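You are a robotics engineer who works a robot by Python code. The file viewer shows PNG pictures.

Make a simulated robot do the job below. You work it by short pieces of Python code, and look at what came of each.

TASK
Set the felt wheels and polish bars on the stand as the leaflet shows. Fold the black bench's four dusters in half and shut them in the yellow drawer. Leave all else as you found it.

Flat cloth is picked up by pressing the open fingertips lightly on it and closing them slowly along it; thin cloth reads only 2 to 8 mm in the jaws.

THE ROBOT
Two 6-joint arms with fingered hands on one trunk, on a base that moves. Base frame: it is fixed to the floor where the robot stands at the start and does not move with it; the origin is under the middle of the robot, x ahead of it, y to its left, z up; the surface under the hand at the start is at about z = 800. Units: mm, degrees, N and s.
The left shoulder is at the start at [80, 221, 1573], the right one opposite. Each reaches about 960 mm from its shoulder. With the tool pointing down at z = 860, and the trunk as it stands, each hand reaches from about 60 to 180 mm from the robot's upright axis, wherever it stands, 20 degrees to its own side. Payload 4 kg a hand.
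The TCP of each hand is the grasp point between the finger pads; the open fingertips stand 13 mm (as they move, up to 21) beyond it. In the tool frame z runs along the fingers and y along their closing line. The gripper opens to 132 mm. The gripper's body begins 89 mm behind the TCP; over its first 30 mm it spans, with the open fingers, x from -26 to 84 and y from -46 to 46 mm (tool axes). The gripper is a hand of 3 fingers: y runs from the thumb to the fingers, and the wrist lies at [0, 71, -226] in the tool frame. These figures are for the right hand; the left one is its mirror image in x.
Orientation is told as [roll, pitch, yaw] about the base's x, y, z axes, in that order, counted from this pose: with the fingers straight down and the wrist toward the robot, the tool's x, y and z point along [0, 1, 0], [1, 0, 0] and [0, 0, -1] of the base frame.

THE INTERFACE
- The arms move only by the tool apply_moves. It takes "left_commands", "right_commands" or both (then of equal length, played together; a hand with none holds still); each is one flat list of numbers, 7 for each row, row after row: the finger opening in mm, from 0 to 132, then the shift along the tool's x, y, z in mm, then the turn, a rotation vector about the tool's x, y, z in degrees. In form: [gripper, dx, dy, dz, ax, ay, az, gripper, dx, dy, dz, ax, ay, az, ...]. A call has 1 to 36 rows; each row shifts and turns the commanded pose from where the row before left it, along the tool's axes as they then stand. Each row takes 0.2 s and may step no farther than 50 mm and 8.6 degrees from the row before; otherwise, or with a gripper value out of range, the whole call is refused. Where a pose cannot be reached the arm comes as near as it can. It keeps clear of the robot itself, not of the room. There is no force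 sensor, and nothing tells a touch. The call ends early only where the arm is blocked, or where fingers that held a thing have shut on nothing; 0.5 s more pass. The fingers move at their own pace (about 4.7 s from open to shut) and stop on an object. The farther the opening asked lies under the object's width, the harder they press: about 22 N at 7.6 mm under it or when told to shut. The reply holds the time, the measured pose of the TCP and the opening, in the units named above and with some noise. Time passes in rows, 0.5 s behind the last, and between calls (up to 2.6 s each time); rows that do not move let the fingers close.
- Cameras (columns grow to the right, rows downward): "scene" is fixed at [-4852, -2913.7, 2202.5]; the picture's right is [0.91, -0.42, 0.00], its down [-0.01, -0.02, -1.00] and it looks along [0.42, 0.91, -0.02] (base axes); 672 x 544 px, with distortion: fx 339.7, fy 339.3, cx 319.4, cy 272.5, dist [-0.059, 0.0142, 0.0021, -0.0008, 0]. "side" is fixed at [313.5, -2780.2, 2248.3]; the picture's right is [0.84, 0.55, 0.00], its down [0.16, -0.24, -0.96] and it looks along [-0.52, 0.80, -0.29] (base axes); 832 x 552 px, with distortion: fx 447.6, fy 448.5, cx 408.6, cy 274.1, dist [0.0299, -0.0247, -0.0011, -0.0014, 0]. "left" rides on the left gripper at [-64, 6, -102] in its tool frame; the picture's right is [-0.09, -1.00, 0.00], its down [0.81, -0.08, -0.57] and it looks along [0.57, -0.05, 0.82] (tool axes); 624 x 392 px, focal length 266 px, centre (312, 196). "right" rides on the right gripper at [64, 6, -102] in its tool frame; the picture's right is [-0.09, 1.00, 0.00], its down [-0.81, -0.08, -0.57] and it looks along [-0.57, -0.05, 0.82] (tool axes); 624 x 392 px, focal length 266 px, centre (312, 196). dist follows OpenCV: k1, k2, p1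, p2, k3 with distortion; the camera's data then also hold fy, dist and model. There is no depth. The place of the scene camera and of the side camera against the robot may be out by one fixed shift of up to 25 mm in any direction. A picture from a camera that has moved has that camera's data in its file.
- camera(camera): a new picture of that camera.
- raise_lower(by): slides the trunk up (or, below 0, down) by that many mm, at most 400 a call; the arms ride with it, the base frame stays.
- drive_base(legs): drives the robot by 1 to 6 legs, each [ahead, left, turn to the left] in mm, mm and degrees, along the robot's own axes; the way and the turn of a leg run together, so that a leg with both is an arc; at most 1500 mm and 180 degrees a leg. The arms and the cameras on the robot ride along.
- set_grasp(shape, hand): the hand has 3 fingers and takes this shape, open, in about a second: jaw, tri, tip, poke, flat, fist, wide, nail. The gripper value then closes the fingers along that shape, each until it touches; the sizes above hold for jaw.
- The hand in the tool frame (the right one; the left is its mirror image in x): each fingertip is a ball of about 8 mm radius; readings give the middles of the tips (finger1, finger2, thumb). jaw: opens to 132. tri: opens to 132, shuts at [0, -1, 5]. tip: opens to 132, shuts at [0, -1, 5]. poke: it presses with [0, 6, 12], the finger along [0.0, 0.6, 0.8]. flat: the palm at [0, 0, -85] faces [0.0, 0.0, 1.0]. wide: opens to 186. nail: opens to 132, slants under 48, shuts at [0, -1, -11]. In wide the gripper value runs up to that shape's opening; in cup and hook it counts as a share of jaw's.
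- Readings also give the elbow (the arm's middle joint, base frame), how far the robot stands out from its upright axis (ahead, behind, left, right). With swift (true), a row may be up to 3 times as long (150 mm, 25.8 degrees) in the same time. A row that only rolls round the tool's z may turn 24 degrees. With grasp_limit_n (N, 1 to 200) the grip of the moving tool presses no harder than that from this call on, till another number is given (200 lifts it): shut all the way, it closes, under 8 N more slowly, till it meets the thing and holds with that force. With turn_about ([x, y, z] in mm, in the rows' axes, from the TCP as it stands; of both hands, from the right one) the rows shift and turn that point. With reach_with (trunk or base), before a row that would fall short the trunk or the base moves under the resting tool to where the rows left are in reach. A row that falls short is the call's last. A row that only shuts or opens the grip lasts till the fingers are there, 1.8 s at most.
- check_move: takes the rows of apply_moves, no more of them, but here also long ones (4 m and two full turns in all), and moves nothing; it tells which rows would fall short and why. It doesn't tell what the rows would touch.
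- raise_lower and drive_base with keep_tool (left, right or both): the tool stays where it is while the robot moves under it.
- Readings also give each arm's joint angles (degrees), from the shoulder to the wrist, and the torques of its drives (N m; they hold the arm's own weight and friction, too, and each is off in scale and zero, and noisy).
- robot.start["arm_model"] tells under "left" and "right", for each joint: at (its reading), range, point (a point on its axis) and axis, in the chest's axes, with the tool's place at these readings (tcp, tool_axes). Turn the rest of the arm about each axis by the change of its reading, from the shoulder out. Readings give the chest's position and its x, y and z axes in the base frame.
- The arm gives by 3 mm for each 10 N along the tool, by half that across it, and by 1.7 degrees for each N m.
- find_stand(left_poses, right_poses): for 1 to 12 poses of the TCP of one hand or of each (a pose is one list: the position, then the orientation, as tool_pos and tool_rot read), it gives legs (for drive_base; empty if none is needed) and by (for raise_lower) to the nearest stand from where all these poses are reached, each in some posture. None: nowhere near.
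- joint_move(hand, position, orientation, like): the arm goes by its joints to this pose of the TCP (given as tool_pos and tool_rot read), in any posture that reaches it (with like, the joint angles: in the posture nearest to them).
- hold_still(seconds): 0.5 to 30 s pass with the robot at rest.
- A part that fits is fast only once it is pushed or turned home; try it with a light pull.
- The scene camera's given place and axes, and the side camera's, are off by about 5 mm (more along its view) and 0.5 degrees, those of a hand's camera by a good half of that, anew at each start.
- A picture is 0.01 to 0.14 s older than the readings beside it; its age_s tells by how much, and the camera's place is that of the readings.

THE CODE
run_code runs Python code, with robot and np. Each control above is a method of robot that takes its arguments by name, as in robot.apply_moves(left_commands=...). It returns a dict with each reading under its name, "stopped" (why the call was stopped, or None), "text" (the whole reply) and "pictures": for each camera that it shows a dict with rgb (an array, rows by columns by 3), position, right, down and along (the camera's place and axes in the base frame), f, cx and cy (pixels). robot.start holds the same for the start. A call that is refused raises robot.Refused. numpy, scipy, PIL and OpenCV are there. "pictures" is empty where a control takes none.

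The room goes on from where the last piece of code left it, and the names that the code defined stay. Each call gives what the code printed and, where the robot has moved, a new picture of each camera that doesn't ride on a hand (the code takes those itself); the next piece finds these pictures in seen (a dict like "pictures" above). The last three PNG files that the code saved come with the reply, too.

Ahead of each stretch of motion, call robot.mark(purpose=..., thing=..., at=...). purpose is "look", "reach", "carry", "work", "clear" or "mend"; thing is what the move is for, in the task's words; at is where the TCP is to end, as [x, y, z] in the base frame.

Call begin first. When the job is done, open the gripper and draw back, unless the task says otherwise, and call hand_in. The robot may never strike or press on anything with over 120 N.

Request:
begin()

```text
The code runs in /workdir/runs/start0.
clock: 0.0
left_tool_pos: [336.3, -53.4, 897.0]
left_tool_rot: [0.1, 0.1, -0.1]
left_opening: 132.0
left_shape: jaw
left_fingertips: [[-11.8, 74.6, 5.8], [11.6, 73.7, 4.2], [-0.3, -74.9, 4.3]]
left_joint angles: [-40.0, 8.4, 0.0, 73.8, 26.5, -112.6, 43.6]
left_joint torques: [0.41, 11.0, 0.54, 5.64, 0.45, -0.54, -0.03]
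left_elbow: [151.0, 162.0, 1207.0]
right_tool_pos: [230.1, -250.8, 850.2]
right_tool_rot: [0.0, 0.1, 0.0]
right_opening: 132.0
right_shape: jaw
right_fingertips: [[11.4, 74.3, 5.9], [-11.4, 74.3, 5.3], [-0.1, -74.4, 3.7]]
right_joint angles: [7.6, -20.5, 0.0, 94.3, -5.3, -113.5, -8.0]
right_joint torques: [0.24, 0.86, 0.21, 5.71, -0.02, -0.47, -0.01]
right_elbow: [-15.0, -208.0, 1208.0]
trunk travel left (down, up): [-825.0, 15.0]
robot x, y, heading: [4.7, -2.0, -0.1]
stands out: [470.0, 290.0, 320.0, 300.0]
chest position: [1.8, -1.0, 1572.7]
chest axes: [[1.0, 0.0, -0.0011], [0.0, 1.0, 0.0006], [0.0011, -0.0006, 1.0]]
at 0 s; pictures: scene, side
```

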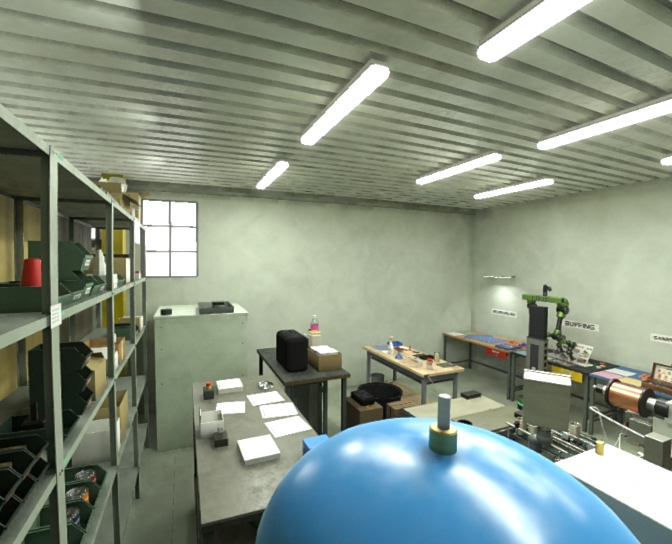

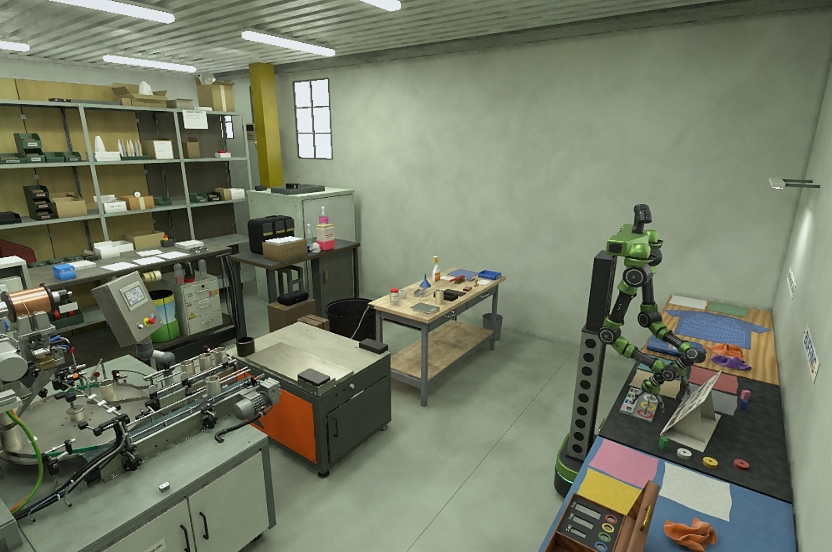

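```python
from PIL import Image
import cv2, json
print(robot.start.keys())
print(robot.start['arm_model'])
def save(img,name,scale=1):
    im=Image.fromarray(img)
    if scale!=1: im=im.resize((int(im.width*scale),int(im.height*scale)),Image.LANCZOS)
    im.save(name)
P={}
for c in ['left','right','side','scene']:
    r=robot.camera(camera=c)
    P[c]=r['pictures'][c]
    print(c,{k:v for k,v in P[c].items() if k!='rgb'})
save(P['left']['rgb'],'left.png',2)
save(P['right']['rgb'],'right.png',2)
save(P['side']['rgb'][260:552,520:832],'side.png',4)
```

```text
dict_keys(['stopped', 'text', 'clock', 'left_tool_pos', 'left_tool_rot', 'left_opening', 'left_shape', 'left_fingertips', 'left_joint angles', 'left_joint torques', 'left_elbow', 'right_tool_pos', 'right_tool_rot', 'right_opening', 'right_shape', 'right_fingertips', 'right_joint angles', 'right_joint torques', 'right_elbow', 'trunk travel left (down, up)', 'robot x, y, heading', 'stands out', 'chest position', 'chest axes', 'pictures', 'arm_model'])
{'left': {'at': [-40.02, 8.36, 0.0, 73.8, 26.54, -112.58, 43.55], 'range': [[-107.0, 107.0], [-66.0, 124.0], [0.0, 0.0], [2.0, 147.0], [-164.0, 164.0], [-115.0, 115.0], [-172.0, 172.0]], 'point': [[78.1, 221.9, 103.7], [78.2, 221.8, 0.1], [90.9, 211.2, -111.2], [149.2, 162.4, -365.3], [228.3, 95.9, -417.7], [404.8, -52.3, -449.1], [359.8, -52.2, -502.7]], 'axis': [[-0.0011, 0.0006, 1.0], [-0.6431, -0.7658, -0.0002], [0.0, 0.0, 0.0], [-0.6431, -0.7658, -0.0002], [-0.7588, 0.6372, 0.135], [-0.5292, -0.7239, 0.4426], [0.642, -0.0006, 0.7667]], 'slides': [False, False, False, False, False, False, False], 'tcp': [334.3, -52.2, -674.7], 'tool_axes': [[0.0013, 1.0, -0.0003], [1.0, -0.0013, 0.001], [0.001, -0.0003, -1.0]]}, 'right': {'at': [7.62, -20.51, 0.0, 94.29, -5.34, -113.46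, -7.98], 'range': [[-107.0, 107.0], [-66.0, 124.0], [0.0, 0.0], [2.0, 147.0], [-164.0, 164.0], [-115.0, 115.0], [-172.0, 172.0]], 'point': [[78.1, -219.8, 104.0], [78.2, -219.8, 0.4], [39.3, -214.7, -105.0], [-16.4, -207.3, -364.3], [77.3, -219.9, -431.2], [298.8, -249.6, -495.9], [253.8, -249.6, -549.5]], 'axis': [[0.0011, -0.0006, -1.0], [-0.1327, -0.9912, 0.0005], [0.0, 0.0, 0.0], [-0.1327, -0.9912, 0.0005], [0.952, -0.1276, -0.2782], [-0.1064, -0.9903, 0.0899], [-0.6422, -0.0005, -0.7665]], 'slides': [False, False, False, False, False, False, False], 'tcp': [228.2, -249.7, -721.5], 'tool_axes': [[-0.0001, 1.0, -0.0007], [1.0, 0.0001, 0.0008], [0.0008, -0.0007, -1.0]]}}
left {'position': array([ 342.2, -119. ,  997.9]), 'right': array([-0.9959, -0.0902,  0.0013]), 'down': array([-0.0731,  0.8144,  0.5758]), 'along': array([-0.053 ,  0.5733, -0.8176]), 'f': 265.5, 'cx': 312.0, 'cy': 196.0, 'age_s': 0.053}
right {'position': array([ 237.1, -186.3,  952.6]), 'right': array([ 0.9956, -0.0937, -0.0013]), 'down': array([-0.0759, -0.8146,  0.575 ]), 'along': array([-0.055 , -0.5724, -0.8181]), 'f': 265.5, 'cx': 312.0, 'cy': 196.0, 'age_s': 0.054}
side {'position': array([  313.5, -2780.2,  2248.3]), 'right': array([0.837 , 0.5471, 0.    ]), 'down': array([ 0.1582, -0.242 , -0.9573]), 'along': array([-0.5238,  0.8013, -0.2891]), 'f': 447.6, 'cx': 408.6, 'cy': 274.1, 'fy': 448.5, 'dist': array([ 0.0299, -0.0247, -0.0011, -0.0014,  0.    ]), 'model': 'radial', 'age_s': 0.114}
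scene {'position': array([-4852. , -2913.7,  2202.5]), 'right': array([ 0.9058, -0.4236,  0.    ]), 'down': array([-0.0079, -0.0169, -0.9998]), 'along': array([ 0.4235,  0.9057, -0.0186]), 'f': 339.7, 'cx': 319.4, 'cy': 272.5, 'fy': 339.3, 'dist': array([-0.059 ,  0.0142,  0.0021, -0.0008,  0.    ]), 'model': 'radial', 'age_s': 0.064}
at 0 s; pictures: left.png, right.png, side.png
```

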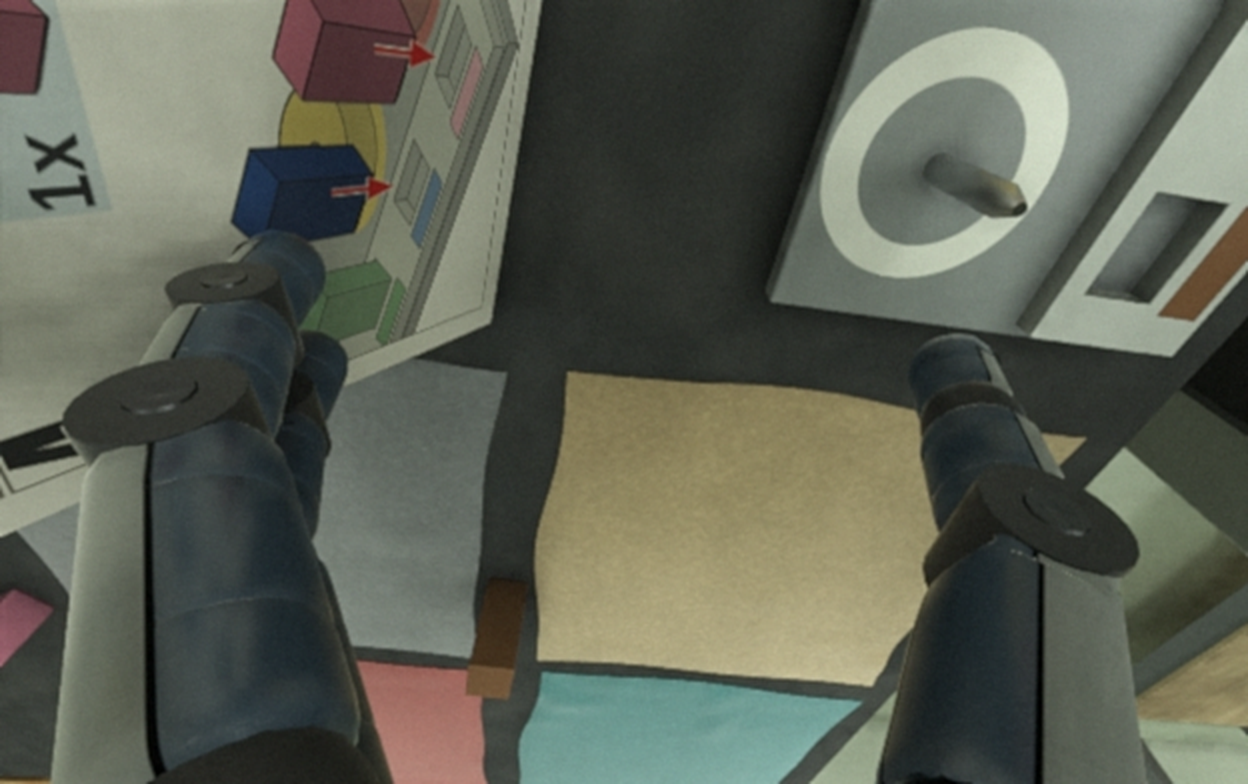

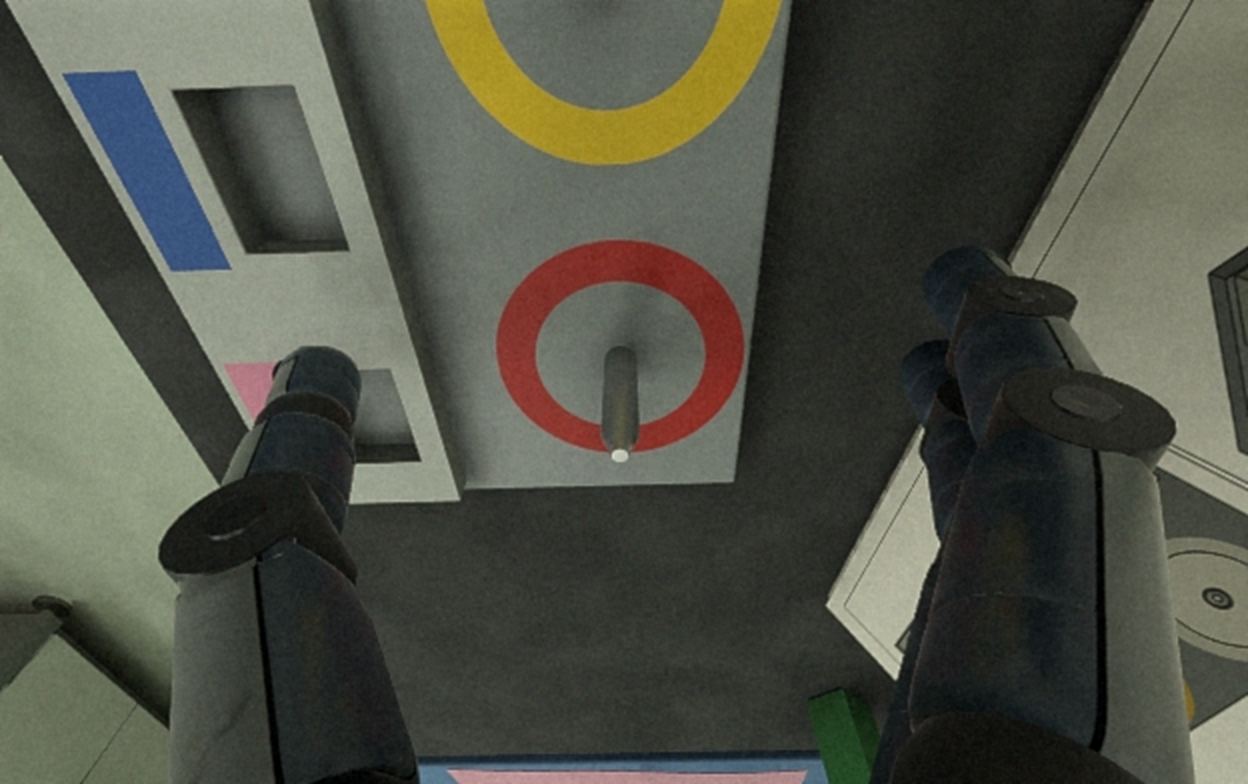

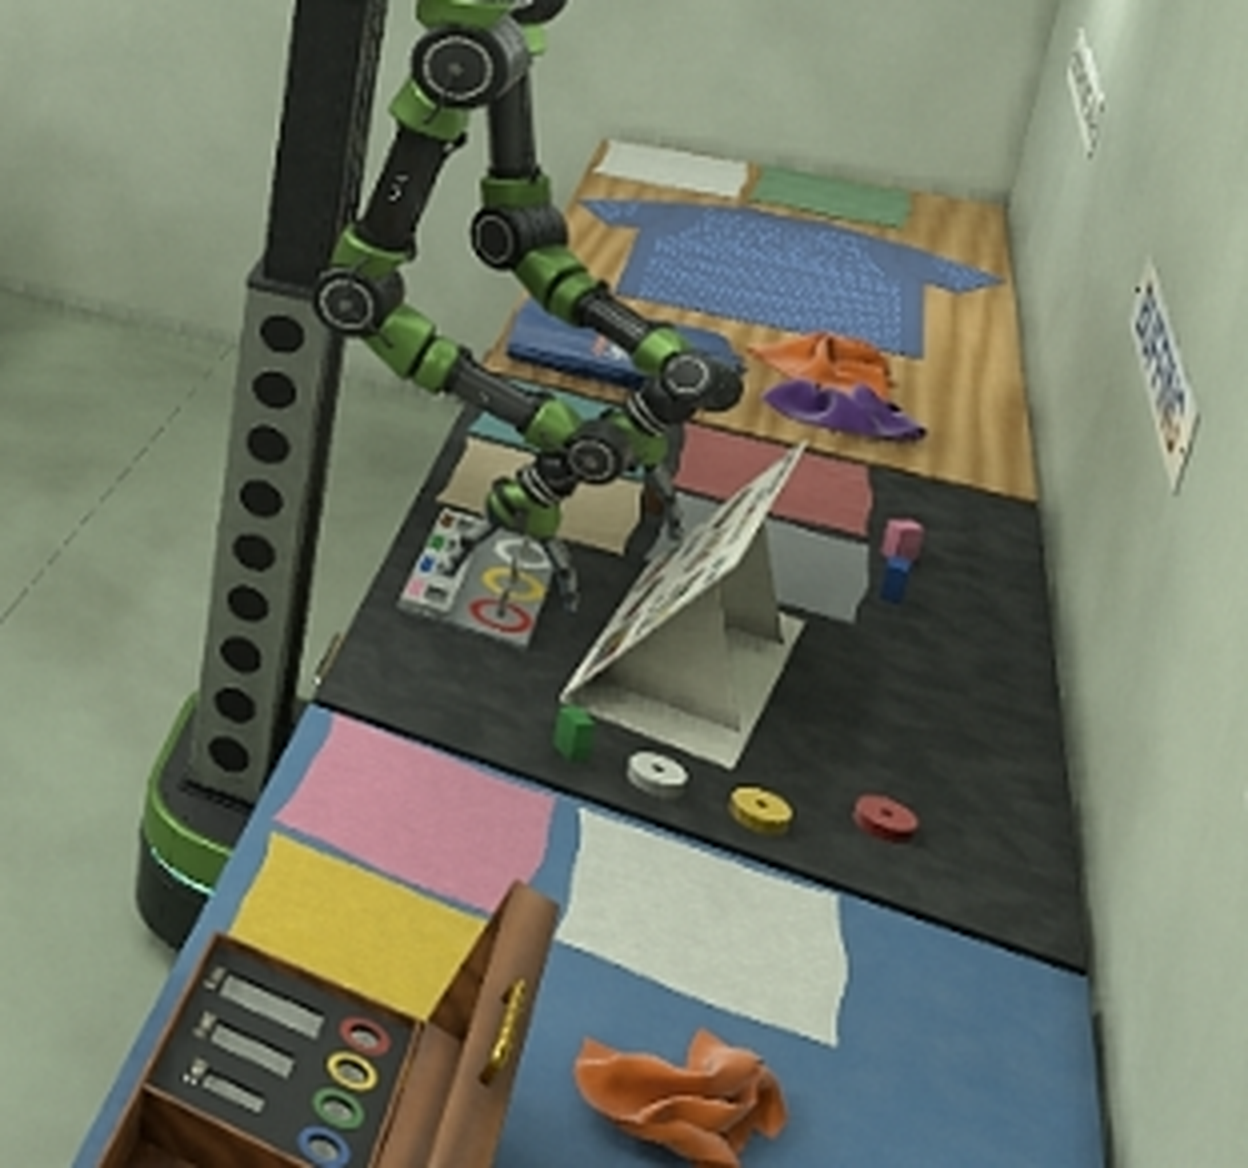

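```python
from scipy.spatial.transform import Rotation as Rot
def Kof(p):
    return np.array([[p['f'],0,p['cx']],[0,p.get('fy',p['f']),p['cy']],[0,0,1.]])
def Rof(p):
    R=np.array([p['right'],p['down'],p['along']],float)
    u,s,vt=np.linalg.svd(R); return u@vt
def proj(p,X):
    X=np.asarray(X,float); sh=X.shape[:-1]
    c=(X.reshape(-1,3)-p['position'])@Rof(p).T
    x=c[:,0]/c[:,2]; y=c[:,1]/c[:,2]
    bad=c[:,2]<=1
    if 'dist' in p:
        k1,k2,p1,p2,k3=p['dist']; r2=x*x+y*y
        bad|=r2>2.2
        rad=1+k1*r2+k2*r2**2+k3*r2**3
        x,y=x*rad+2*p1*x*y+p2*(r2+2*x*x), y*rad+p1*(r2+2*y*y)+2*p2*x*y
    uv=np.stack([p['f']*x+p['cx'],p.get('fy',p['f'])*y+p['cy']],1)
    uv[bad]=-1e4
    return uv.reshape(sh+(2,))
def ray(p,uv):
    uv=np.asarray(uv,float)
    if 'dist' in p:
        n=cv2.undistortPoints(uv.reshape(1,1,2),Kof(p),np.array(p['dist'],float))[0,0]
    else: n=np.array([(uv[0]-p['cx'])/p['f'],(uv[1]-p['cy'])/p['f']])
    d=Rof(p).T@np.array([n[0],n[1],1.]); return d/np.linalg.norm(d)
def onz(p,uv,z):
    d=ray(p,uv); t=(z-p['position'][2])/d[2]; return p['position']+t*d
def tri(obs):
    A=np.zeros((3,3));b=np.zeros(3)
    for p,uv in obs:
        d=ray(p,uv);M=np.eye(3)-np.outer(d,d);A+=M;b+=M@p['position']
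    X=np.linalg.solve(A,b)
    return X,[np.round(proj(p,X)-np.array(uv),1) for p,uv in obs]
def ortho(p,x0,x1,y0,y1,z,s=1.0,grid=50):
    # top view: up = +x, left = +y
    xs=np.arange(x1,x0,-1/s); ys=np.arange(y1,y0,-1/s)
    X,Y=np.meshgrid(xs,ys,indexing='ij')
    uv=proj(p,np.stack([X,Y,np.full_like(X,z)],-1)).astype(np.float32)
    im=cv2.remap(p['rgb'],uv[...,0],uv[...,1],cv2.INTER_CUBIC)
    im=np.ascontiguousarray(im)
    if grid:
        ov=im.copy()
        for x in np.arange(np.ceil(x0/grid)*grid,x1,grid):
            r=int(round((x1-x)*s)); cv2.line(ov,(0,r),(im.shape[1],r),(0,255,255),1)
        for y in np.arange(np.ceil(y0/grid)*grid,y1,grid):
            c=int(round((y1-y)*s)); cv2.line(ov,(c,0),(c,im.shape[0]),(0,255,255),1)
        im=cv2.addWeighted(im,0.75,ov,0.25,0)
        for x in np.arange(np.ceil(x0/grid)*grid,x1,grid):
            r=int(round((x1-x)*s)); cv2.putText(im,str(int(x)),(2,r-2),0,0.4,(255,255,0),1)
        for y in np.arange(np.ceil(y0/grid)*grid,y1,grid):
            c=int(round((y1-y)*s)); cv2.putText(im,str(int(y)),(c+2,12),0,0.4,(255,255,0),1)
    return im
save(ortho(P['side'],-100,1100,-900,900,800,0.8,100),'o_side.png')
save(P['scene']['rgb'][280:440,440:672],'scene.png',6)
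save(ortho(P['left'],0,800,-300,700,800,1.2,50),'o_left.png')
```

```text
at 0 s; pictures: o_side.png, scene.png, o_left.png
```

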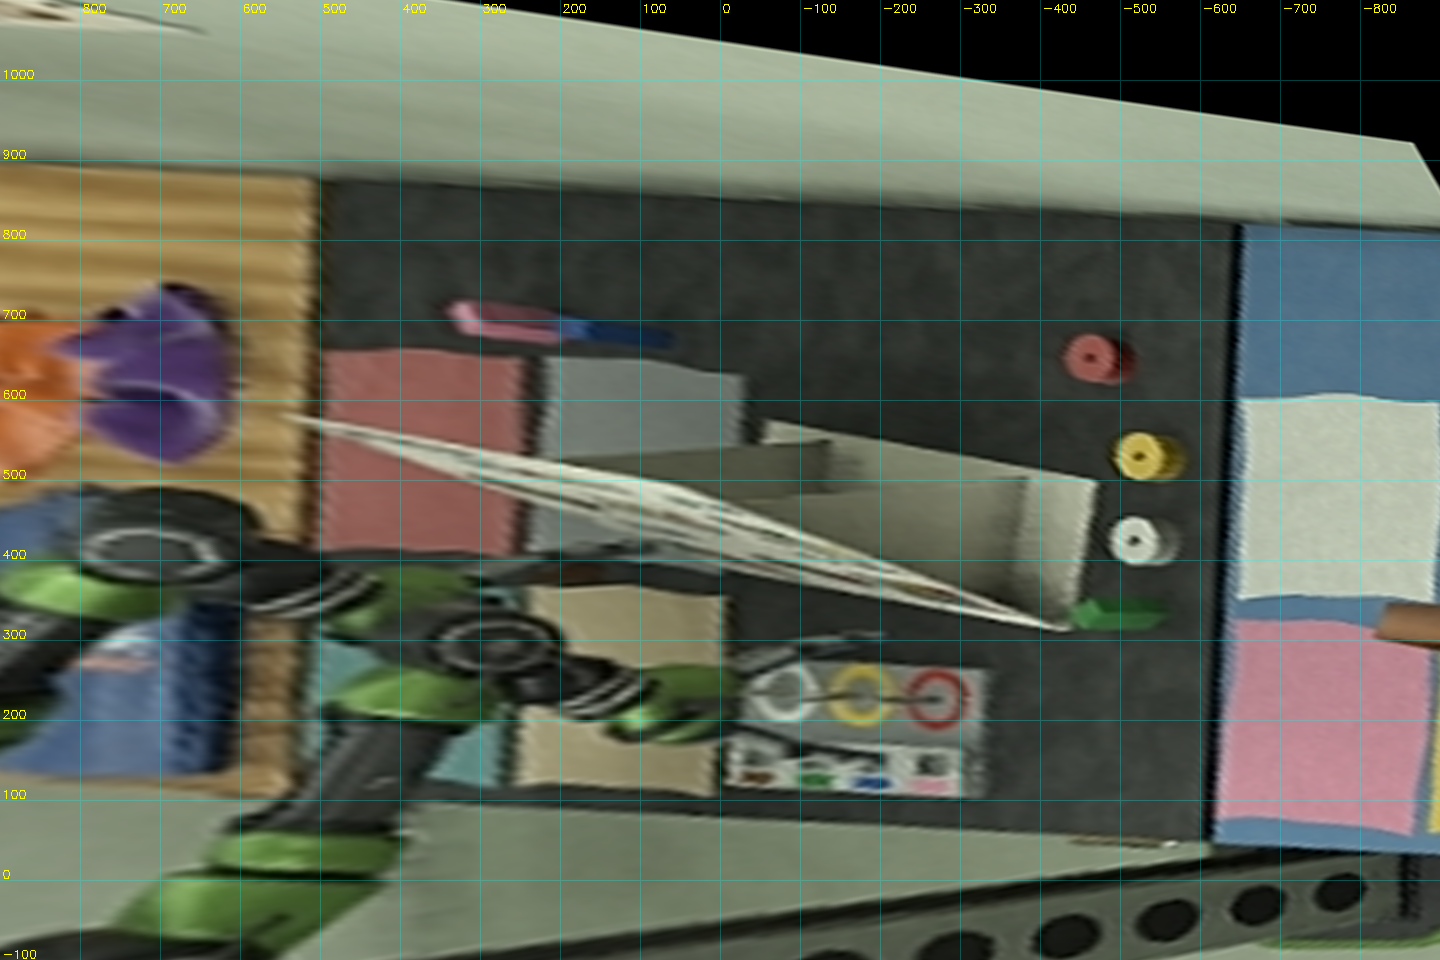

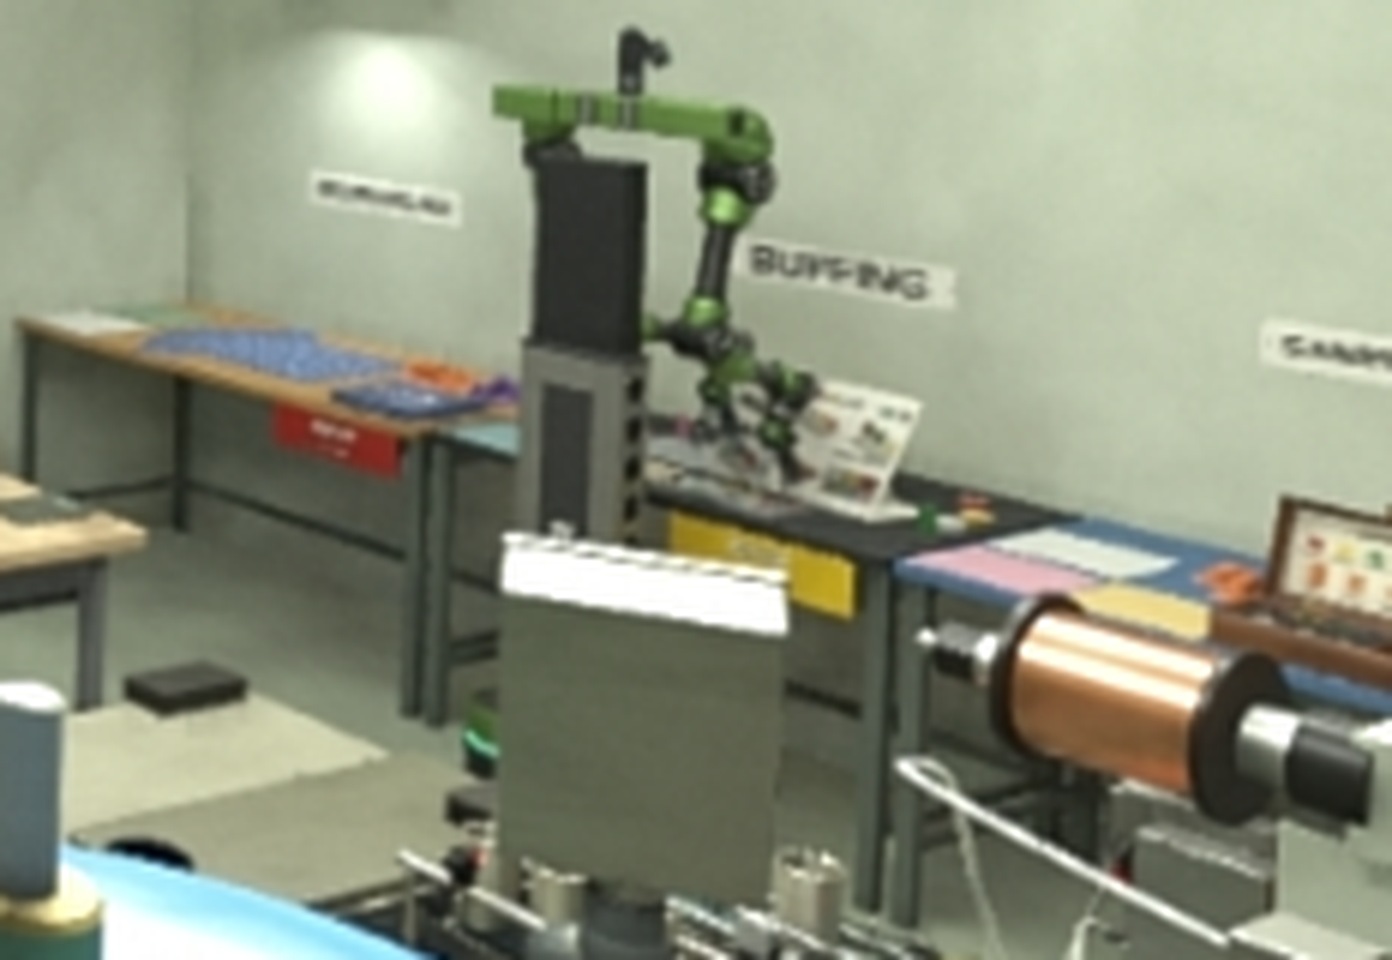

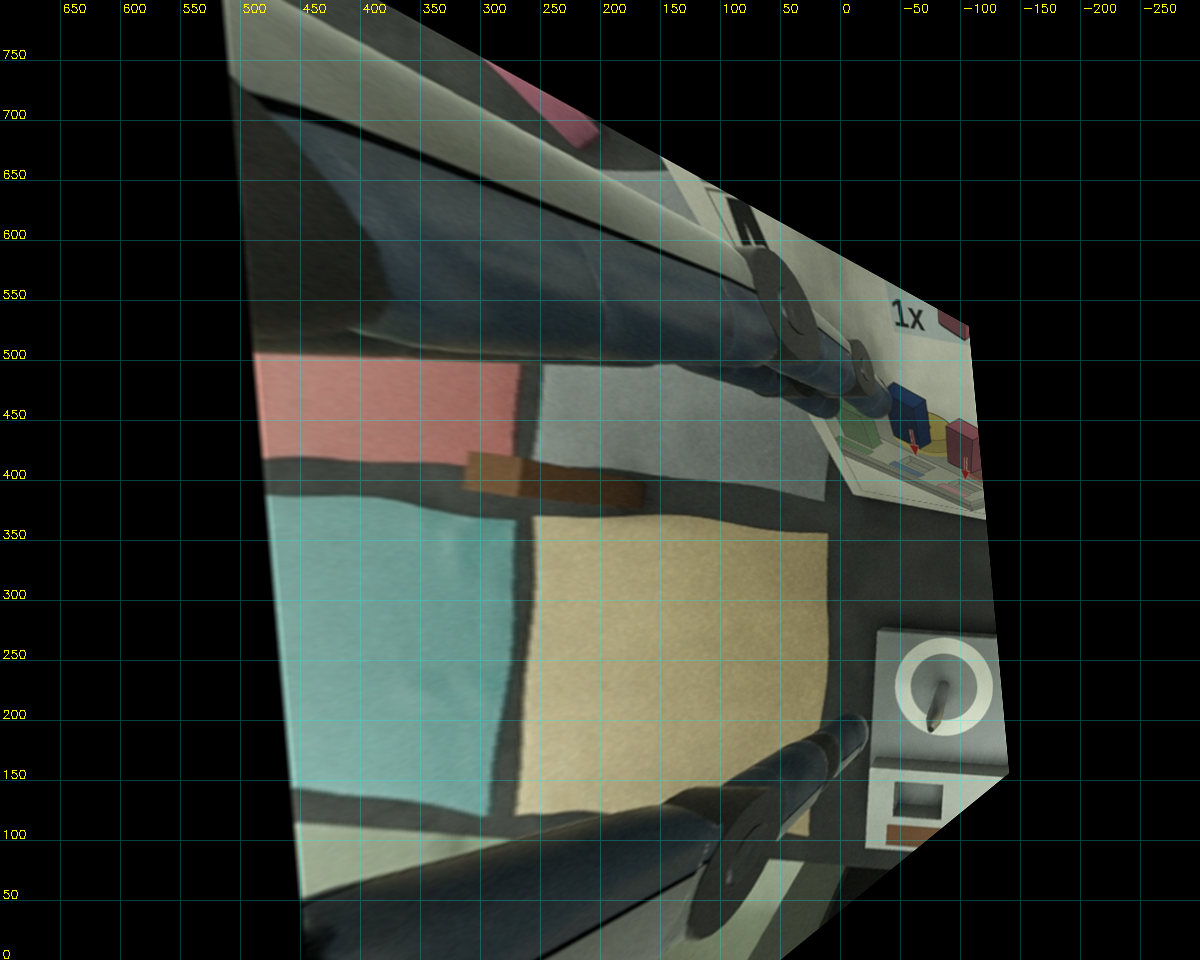

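```python
AM=robot.start['arm_model']
R0=np.array([[0,1,0],[1,0,0],[0,0,-1.]]).T  # columns: tool x,y,z in base
def rpy2R(rpy): return Rot.from_euler('xyz',rpy,degrees=True).as_matrix()@R0
def R2rpy(R): return Rot.from_matrix(R@R0.T).as_euler('xyz',degrees=True)
ST=dict(robot.start)
def upd(r):
    global ST
    for k,v in r.items():
        if k not in('pictures',): ST[k]=v
    return r
def pose(h): return np.array(ST[h+'_tool_pos'],float), rpy2R(ST[h+'_tool_rot'])
IDX=[0,1,3,4,5,6]
def rodr(a,t):
    K=np.array([[0,-a[2],a[1]],[a[2],0,-a[0]],[-a[1],a[0],0]]); return np.eye(3)+np.sin(t)*K+(1-np.cos(t))*K@K
MD={}
for h in AM:
    m=AM[h]; ax=np.array(m['axis'],float); 
    for i in IDX: ax[i]/=np.linalg.norm(ax[i])
    T=np.array(m['tool_axes'],float).T; u,s,vt=np.linalg.svd(T)
    MD[h]=dict(at=np.array(m['at']),pt=np.array(m['point']),ax=ax,tcp=np.array(m['tcp']),T=u@vt,rng=np.array(m['range']))
def fk_c(h,q,full=False):
    m=MD[h]; R=np.eye(3); t=np.zeros(3); pts=[];axs=[]
    for i in IDX:
        pts.append(R@m['pt'][i]+t); axs.append(R@m['ax'][i])
        Ri=rodr(m['ax'][i],np.radians(q[i]-m['at'][i])); ti=m['pt'][i]-Ri@m['pt'][i]
        t=R@ti+t; R=R@Ri
    p=R@m['tcp']+t; Rt=R@m['T']
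    return (p,Rt,np.array(pts),np.array(axs)) if full else (p,Rt)
def chest(): return np.array(ST['chest position'],float), np.array(ST['chest axes'],float).T
def chest_at(x,y,hd,z): return np.array([x,y,z],float), Rot.from_euler('z',hd,degrees=True).as_matrix()
def fk(h,q,ch=None):
    c,C=ch or chest(); p,R,pts,axs=fk_c(h,q,True); return c+C@p,C@R,pts@C.T+c
def ik(h,p,R,q0,ch=None,it=60):
    c,C=ch or chest(); pt=C.T@(np.array(p,float)-c); Rt=C.T@R; q=np.array(q0,float); m=MD[h]
    for k in range(it):
        pp,RR,pts,axs=fk_c(h,q,True)
        e=np.r_[pt-pp,200*Rot.from_matrix(Rt@RR.T).as_rotvec()]
        if np.linalg.norm(e)<0.05: break
        J=np.vstack([np.cross(axs,pp-pts).T,200*axs.T])
        dq=J.T@np.linalg.solve(J@J.T+25*np.eye(6),e)
        n=np.abs(dq).max()
        if n>0.35: dq*=0.35/n
        q[IDX]+=np.degrees(dq); q=np.clip(q,m['rng'][:,0],m['rng'][:,1])
    return q,np.linalg.norm(e)
def margin(h,q):
    r=MD[h]['rng']; return np.minimum(q-r[:,0],r[:,1]-q)[IDX].min()
def ik_all(h,p,R,ch=None):
    out=[]
    for q5 in(-120,-50,0,50,120):
        for q6 in(-60,60):
            for q7 in (-120,0,120):
                q,e=ik(h,p,R,[0,20,0,70,q5,q6,q7],ch,40)
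                if e<1 and not any(np.abs(q-o).max()<3 for o in out): out.append(q)
    return out
for h in('left','right'):
    print(fk(h,ST[h+'_joint angles'])[0],ST[h+'_tool_pos'])
np.set_printoptions(precision=1,suppress=True,linewidth=160)
for tgt in [(230,-200,850),(330,-520,840),(650,-490,815),(130,-270,850)]:
    for yaw in (0,45,90,135,180,-135,-90,-45):
        s=ik_all('right',tgt,rpy2R([0,0,yaw]))
        print(tgt,yaw,[np.round(q[IDX]).astype(int).tolist() for q in s])
```

```text
[335.85775432 -52.75095893 897.84715137] [336.3, -53.4, 897.0]
[ 229.26745036 -250.02349254  850.91168149] [230.1, -250.8, 850.2]
(230, -200, 850) 0 [[-5, -20, 94, 4, -113, 6]]
(230, -200, 850) 45 [[-19, -22, 95, -17, -110, -26], [-20, -22, 95, 163, 110, 154]]
(230, -200, 850) 90 [[-31, -27, 98, -33, -94, -54], [-31, -27, 98, 147, 94, 126]]
(230, -200, 850) 135 [[-35, -34, 102, -44, -67, -82], [-35, -34, 102, 136, 67, 98]]
(230, -200, 850) 180 [[-15, -39, 104, -21, -27, -149], [-15, -39, 104, 159, 27, 31]]
(230, -200, 850) -135 [[16, -37, 103, 44, -54, 95], [16, -37, 103, -136, 54, -85]]
(230, -200, 850) -90 [[18, -29, 100, 38, -86, 63], [18, -29, 100, -142, 86, -117]]
(230, -200, 850) -45 [[8, -23, 96, -157, 105, -144], [8, -23, 96, 23, -105, 36]]
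(330, -520, 840) 0 [[43, 15, 55, -26, -100, -41], [43, 14, 55, 154, 100, 139]]
(330, -520, 840) 45 [[40, 6, 67, -41, -80, -75], [40, 6, 67, 139, 80, 105]]
(330, -520, 840) 90 [[42, -3, 77, -38, -51, -114], [42, -3, 77, 142, 51, 66]]
(330, -520, 840) 135 [[51, -6, 80, 7, -34, 169]]
(330, -520, 840) 180 [[59, -1, 75, -139, 58, -76], [59, -1, 75, 41, -58, 104]]
(330, -520, 840) -135 [[60, 8, 64, 38, -86, 67], [60, 8, 64, -142, 86, -113]]
(330, -520, 840) -90 [[56, 16, 53, -158, 103, -148], [56, 16, 53, 22, -103, 32]]
(330, -520, 840) -45 [[49, 19, 49, -3, -108, -4]]
(650, -490, 815) 0 []
(650, -490, 815) 45 []
(650, -490, 815) 90 []
(650, -490, 815) 135 []
(650, -490, 815) 180 []
(650, -490, 815) -135 []
(650, -490, 815) -90 []
(650, -490, 815) -45 []
(130, -270, 850) 0 [[22, -33, 101, -15, -106, -21]]
(130, -270, 850) 45 [[0, -37, 103, -27, -96, -40], [0, -37, 103, 153, 96, 140]]
(130, -270, 850) 90 [[-23, -43, 104, -37, -82, -55], [-23, -43, 104, 143, 82, 125]]
(130, -270, 850) 135 [[-24, -49, 105, -50, -51, -80], [4, -50, 105, -49, -33, -102], [52, -50, 105, -163, 16, -21], [28, -50, 105, -33, -20, -135], [-64, -49, 105, -39, -75, -54], [-68, -49, 105, 143, 77, 129], [11, -50, 105, -47, -29, -109], [22, -50, 105, -40, -23, -124], [25, -50, 105, -37, -21, -130], [-50, -49, 105, 136, 67, 117], [-59, -49, 105, 139, 72, 123], [-32, -49, 105, 131, 57, 105], [-24, -49, 105, 130, 51, 100], [42, -50, 105, -8, -16, -170], [48, -50, 105, 8, -16, 170], [0, -50, 105, 130, 36, 82], [9, -50, 105, 132, 30, 73]]
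(130, -270, 850) 180 [[-67, -55, 104, -55, -46, -74], [-67, -55, 104, 125, 46, 106]]
(130, -270, 850) -135 [[90, -37, 103, 27, -96, 40], [90, -37, 103, -153, 96, -140]]
(130, -270, 850) -90 [[67, -33, 101, 15, -105, 22]]
(130, -270, 850) -45 [[45, -32, 101, 0, -109, 0]]
at 0 s; pictures: none, as the robot has not moved
```

```python
L,Rr,S,C=P['left'],P['right'],P['side'],P['scene']
def sd(u,v): return (520+(u+0.5)/4-0.5,260+(v+0.5)/4-0.5)
def sc(u,v): return (440+(u+0.5)/6-0.5,280+(v+0.5)/6-0.5)
def h2(u,v,s=2): return ((u+0.5)/s-0.5,(v+0.5)/s-0.5)
print('BL',onz(L,h2(492,322),805))
print('BR',onz(Rr,h2(827,605),805), tri([(Rr,h2(827,605)),(S,sd(561,696))]))
print('TR',tri([(C,sc(923,402)),(S,sd(765,515))]))
print('TL side',[onz(S,sd(806,441),z) for z in (1000,1030,1060)])
print('red peg',[onz(Rr,h2(620,355),z) for z in (805,810)], [onz(Rr,h2(620,455),z) for z in (850,860,870)])
print('white peg',[onz(L,h2(940,168),z) for z in (805,810)], [onz(L,h2(1020,208),z) for z in (850,860,870)])
print('drawer', tri([(C,sc(857,562)),(S,sd(318,680))]))
for uv in [(668,513),(857,562),(855,619),(668,570),(760,550)]:
    d=ray(C,sc(*uv)); 
    n=np.array([1,-0.05,0]); t=(75-n@C['position'])/(n@d); print(uv,C['position']+t*d)
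save(S['rgb'][400:460,580:640],'a.png',14)
save(C['rgb'][355:395,540:595],'b.png',16)
```

```text
BL [386.5 -13.8 805. ]
BR [ 310.9 -420.6  805. ] (array([ 313. , -426.8,  801.1]), [array([0.1, 0. ]), array([-0., -0.])])
TR (array([ 480.2, -439.6, 1112. ]), [array([-0.4, -0.8]), array([-0.4,  2.3])])
TL side [array([ 544.4,   81.8, 1000. ]), array([ 538.9,   13. , 1030. ]), array([ 533.3,  -55.7, 1060. ])]
red peg [array([ 227.1, -274.7,  805. ]), array([ 227.5, -271.7,  810. ])] [array([ 227.2, -277.6,  850. ]), array([ 228.2, -268.7,  860. ]), array([ 229.1, -259.8,  870. ])]
white peg [array([230.5, -87.1, 805. ]), array([233.4, -87.9, 810. ])] [array([230.3, -86.5, 850. ]), array([237.8, -88.7, 860. ]), array([245.4, -90.9, 870. ])]
drawer (array([  44.4, -536.5,  804. ]), [array([0.7, 1.3]), array([ 0.6, -3.2])])
(668, 513) [  69.7 -105.4  814. ]
(857, 562) [  48.7 -525.1  816.7]
(855, 619) [  48.8 -524.7  691.2]
(668, 570) [  69.5 -109.2  679.4]
(760, 550) [  59.1 -318.9  785.5]
at 0 s; pictures: a.png, b.png
```

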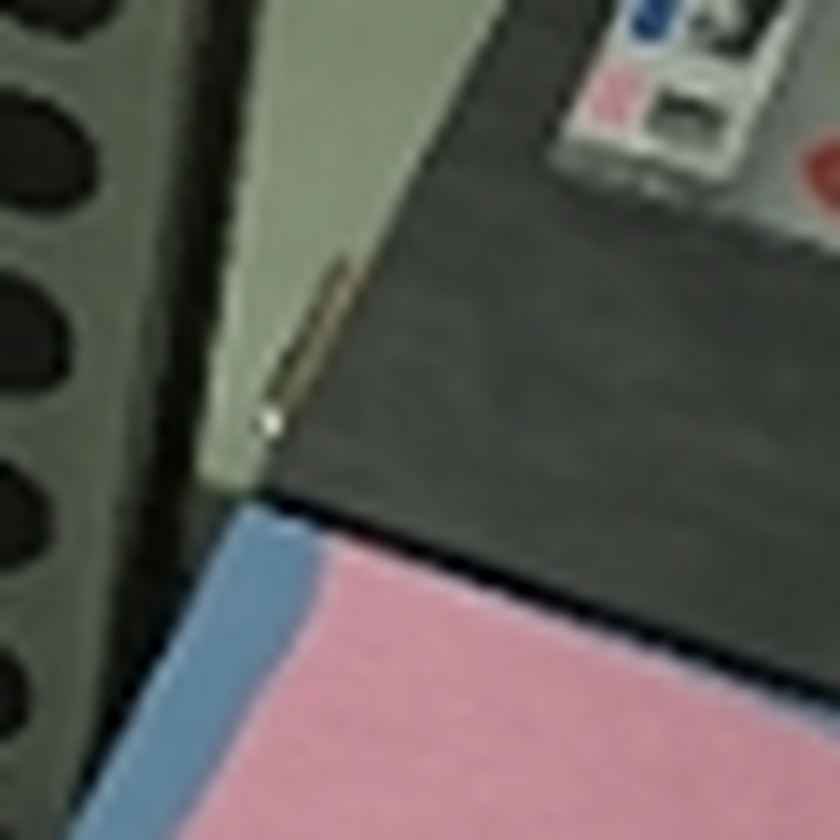

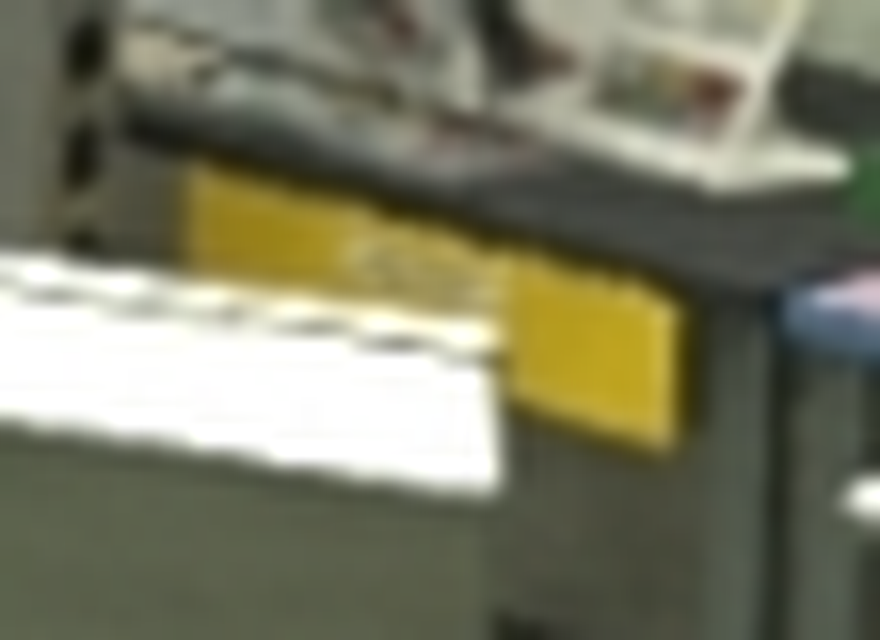

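```python
from scipy.spatial.transform import Slerp, RotationSpline
from scipy.interpolate import PchipInterpolator
CMD={h:pose(h) for h in('left','right')}
GR={'left':132.,'right':132.}
def sync(h=None):
    for k in ([h] if h else ['left','right']): CMD[k]=pose(k)
def ang(Ra,Rb): return np.degrees(np.linalg.norm(Rot.from_matrix(Ra.T@Rb).as_rotvec()))
def dense(start,wps,g0,rnd=40):
    # polyline in pose space, corners rounded
    pts=[(np.array(start[0],float),start[1],g0)]
    for w in wps:
        p=np.array(w[0],float); R=pts[-1][1] if w[1] is None else (w[1] if np.shape(w[1])==(3,3) else rpy2R(w[1]))
        g=pts[-1][2] if len(w)<3 or w[2] is None else w[2]
        pts.append((p,R,g))
    def lerp(a,b,t):
        return (a[0]+(b[0]-a[0])*t, a[1]@Rot.from_rotvec(Rot.from_matrix(a[1].T@b[1]).as_rotvec()*t).as_matrix(), a[2]+(b[2]-a[2])*t)
    def dist(a,b): return max(np.linalg.norm(a[0]-b[0]),ang(a[1],b[1])*2,1e-6)
    out=[pts[0]]; cur=pts[0]
    for i in range(1,len(pts)):
        if i<len(pts)-1:
            rr=wps[i-1][3] if len(wps[i-1])>3 else rnd
            ta=min(0.5,rr/dist(pts[i-1],pts[i])); tb=min(0.5,rr/dist(pts[i],pts[i+1]))
            A=lerp(pts[i],pts[i-1],ta); B=lerp(pts[i],pts[i+1],tb)
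            for t in np.linspace(0,1,41)[1:]: out.append(lerp(cur,A,t))
            for t in np.linspace(0,1,21)[1:]: out.append(lerp(lerp(A,pts[i],t),lerp(pts[i],B,t),t))
            cur=B
        else:
            for t in np.linspace(0,1,41)[1:]: out.append(lerp(cur,pts[i],t))
    return out,lerp
def plan(h,wps,v=42,w=8.0,n=None,rnd=40,start=None,g0=None,ease=(True,True)):
    D,lerp=dense(start or CMD[h],wps,GR[h] if g0 is None else g0,rnd)
    s=np.r_[0,np.cumsum([max(np.linalg.norm(b[0]-a[0])/v,ang(a[1],b[1])/w,1e-7) for a,b in zip(D[:-1],D[1:])])]
    tot=s[-1]
    def wts(n):
        x=np.ones(n)
        if n>=3:
            if ease[0]: x[0]=0.5
            if ease[1]: x[-1]=0.45
        return x
    m=1
    while wts(m).sum()<tot-1e-6: m+=1
    n=max(n or 0,m); x=wts(n); ss=np.cumsum(x)/x.sum()*tot
    out=[]
    for u in ss:
        i=min(max(np.searchsorted(s,u)-1,0),len(D)-2); out.append(lerp(D[i],D[i+1],np.clip((u-s[i])/(s[i+1]-s[i]),0,1)))
    return out
def rows(h,path,start=None):
    p,R=start or CMD[h]; o=[]
    for (p2,R2,g) in path:
        o+=[float(g)]+list(map(float,R.T@(p2-p)))+list(map(float,Rot.from_matrix(R.T@R2).as_rotvec(degrees=True))); p,R=p2,R2
    return o
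def sim(h,path,ch=None,q0=None,verbose=True):
    q=np.array(ST[h+'_joint angles'] if q0 is None else q0,float); worst=0;mm=999;jump=0;Q=[]
    for p,R,g in path:
        q2,e=ik(h,p,R,q,ch); worst=max(worst,e); mm=min(mm,margin(h,q2)); jump=max(jump,np.abs(q2-q).max()); q=q2;Q.append(q)
    if verbose: print(h,'rows',len(path),'err %.1f margin %.1f jump %.1f'%(worst,mm,jump),'q',q[IDX])
    return Q
def show(r=None):
    for h in('left','right'):
        print(h,ST[h+'_tool_pos'],ST[h+'_tool_rot'],'open',ST[h+'_opening'],'cmd err',np.array(ST[h+'_tool_pos'])-CMD[h][0],'%.1f'%ang(pose(h)[1],CMD[h][1]),'q',np.array(ST[h+'_joint angles'])[IDX])
    print('t',ST['clock'],'base',ST['robot x, y, heading'],'chest',ST['chest position'],'stopped',ST.get('stopped'))
def pad(paths):
    n=max(len(p) for p in paths.values())
    return {h:p+[p[-1]]*(n-len(p)) for h,p in paths.items()},n
def check(**paths):
    paths,n=pad(paths)
    r=robot.check_move(**{h+'_commands':rows(h,p[:36]) for h,p in paths.items()}); print(r['text'])
def run(quiet=False,opts=None,**paths):
    paths,n=pad(paths); k=int(np.ceil(n/36)); per=int(np.ceil(n/k))
    for i in range(0,n,per):
        r=upd(robot.apply_moves(**{h+'_commands':rows(h,p[i:i+per]) for h,p in paths.items()},**(opts or {})))
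        for h,p in paths.items():
            e=p[i:i+per][-1]; CMD[h]=(e[0],e[1]); GR[h]=e[2]
        if r['stopped']:
            print('STOPPED',r['text']); 
            for h in paths: sync(h)
            show(); raise RuntimeError('stopped')
    if not quiet: show()
    return r
PICS={}
def snap(c,name=None,scale=2,rot=0,sv=True):
    p=robot.camera(camera=c)['pictures'][c]
    if c in('left','right'): p['tool']=pose(c)
    if name: PICS[name]=p
    if sv: save(np.rot90(p['rgb'],rot).copy(),(name or c)+'.png',scale)
    return p
CAMP={'right':np.array([64,6,-102.]),'left':np.array([-64,6,-102.])}
def camR(h):
    p=P[h]; R=rpy2R(robot.start[h+'_tool_rot']); return Rof(p)@R   # rows: right,down,along in tool axes
def vcam(h,p,R):
    M=camR(h)@R.T
    return dict(position=np.array(p)+R@CAMP[h],right=M[0],down=M[1],along=M[2],f=265.5,cx=312.,cy=196.)
LEAF=np.array([[386,-14,805],[312,-424,805],[458,-450,1062],[532,-40,1062]],float)
Rl=Rot.from_euler('z',-8,degrees=True).as_matrix()@Rot.from_euler('y',-30,degrees=True).as_matrix()@rpy2R([0,0,90])
pl=np.array([140,-195,1085])-Rl@CAMP['right']
print(pl,R2rpy(Rl)); print(proj(vcam('right',pl,Rl),LEAF))
pr=plan('right',[((228,-248,905),[0,0,5]),(pl,Rl)])
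pL=plan('left',[((320,-10,930),[0,0,-10]),((400,200,1010),[0,0,-80])],n=len(pr))
sim('right',pr);sim('left',pL)
check(right=pr,left=pL)
```

```text
[ 244.6 -215.8 1028.7] [-30.  -0.  82.]
[[501.2  40.3]
 [142.9  65.6]
 [170.5 307.3]
 [501.5 289.6]]
right rows 13 err 28.6 margin 0.0 jump 7.7 q [ -55.3  -43.4  131.3  -43.  -112.2  -23.6]
left rows 13 err 118.4 margin 0.0 jump 12.3 q [ -15.2   -5.4  108.3  -40.3 -115.   -78.8]
left hand would fall short: row 1, 2, 3, 4, 5, 6, 7, 8, 9, 10, 11, 12, 13 (row 1: joint 5 at its end (1 is at the shoulder); short by 4.0 mm and 1.0 degrees; no clear posture reaches the last pose from here; it does with the base -100.0 mm ahead and 0.0 to the left; it does with the tool turned by [12.0, -9.0, 0.0] degrees about the base axes; with reach_with the robot looks for a place from which the rows are in reach)
right hand would fall short: row 1, 2 (row 1: joint 5 at its end (1 is at the shoulder); short by 6.0 mm and 1.0 degrees; another posture of the arm reaches the last pose; with reach_with the robot looks for a place from which the rows are in reach)
left fingertips at the last pose, as now bent (base frame): [[400.0, 126.0, 1006.0], [423.0, 130.0, 1006.0], [386.0, 275.0, 1006.0]]
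right fingertips at the last pose, as now bent (base frame): [[246.0, -141.0, 1019.0], [266.0, -144.0, 1031.0], [235.0, -290.0, 1026.0]]
at 0 s; pictures: scene, side
```

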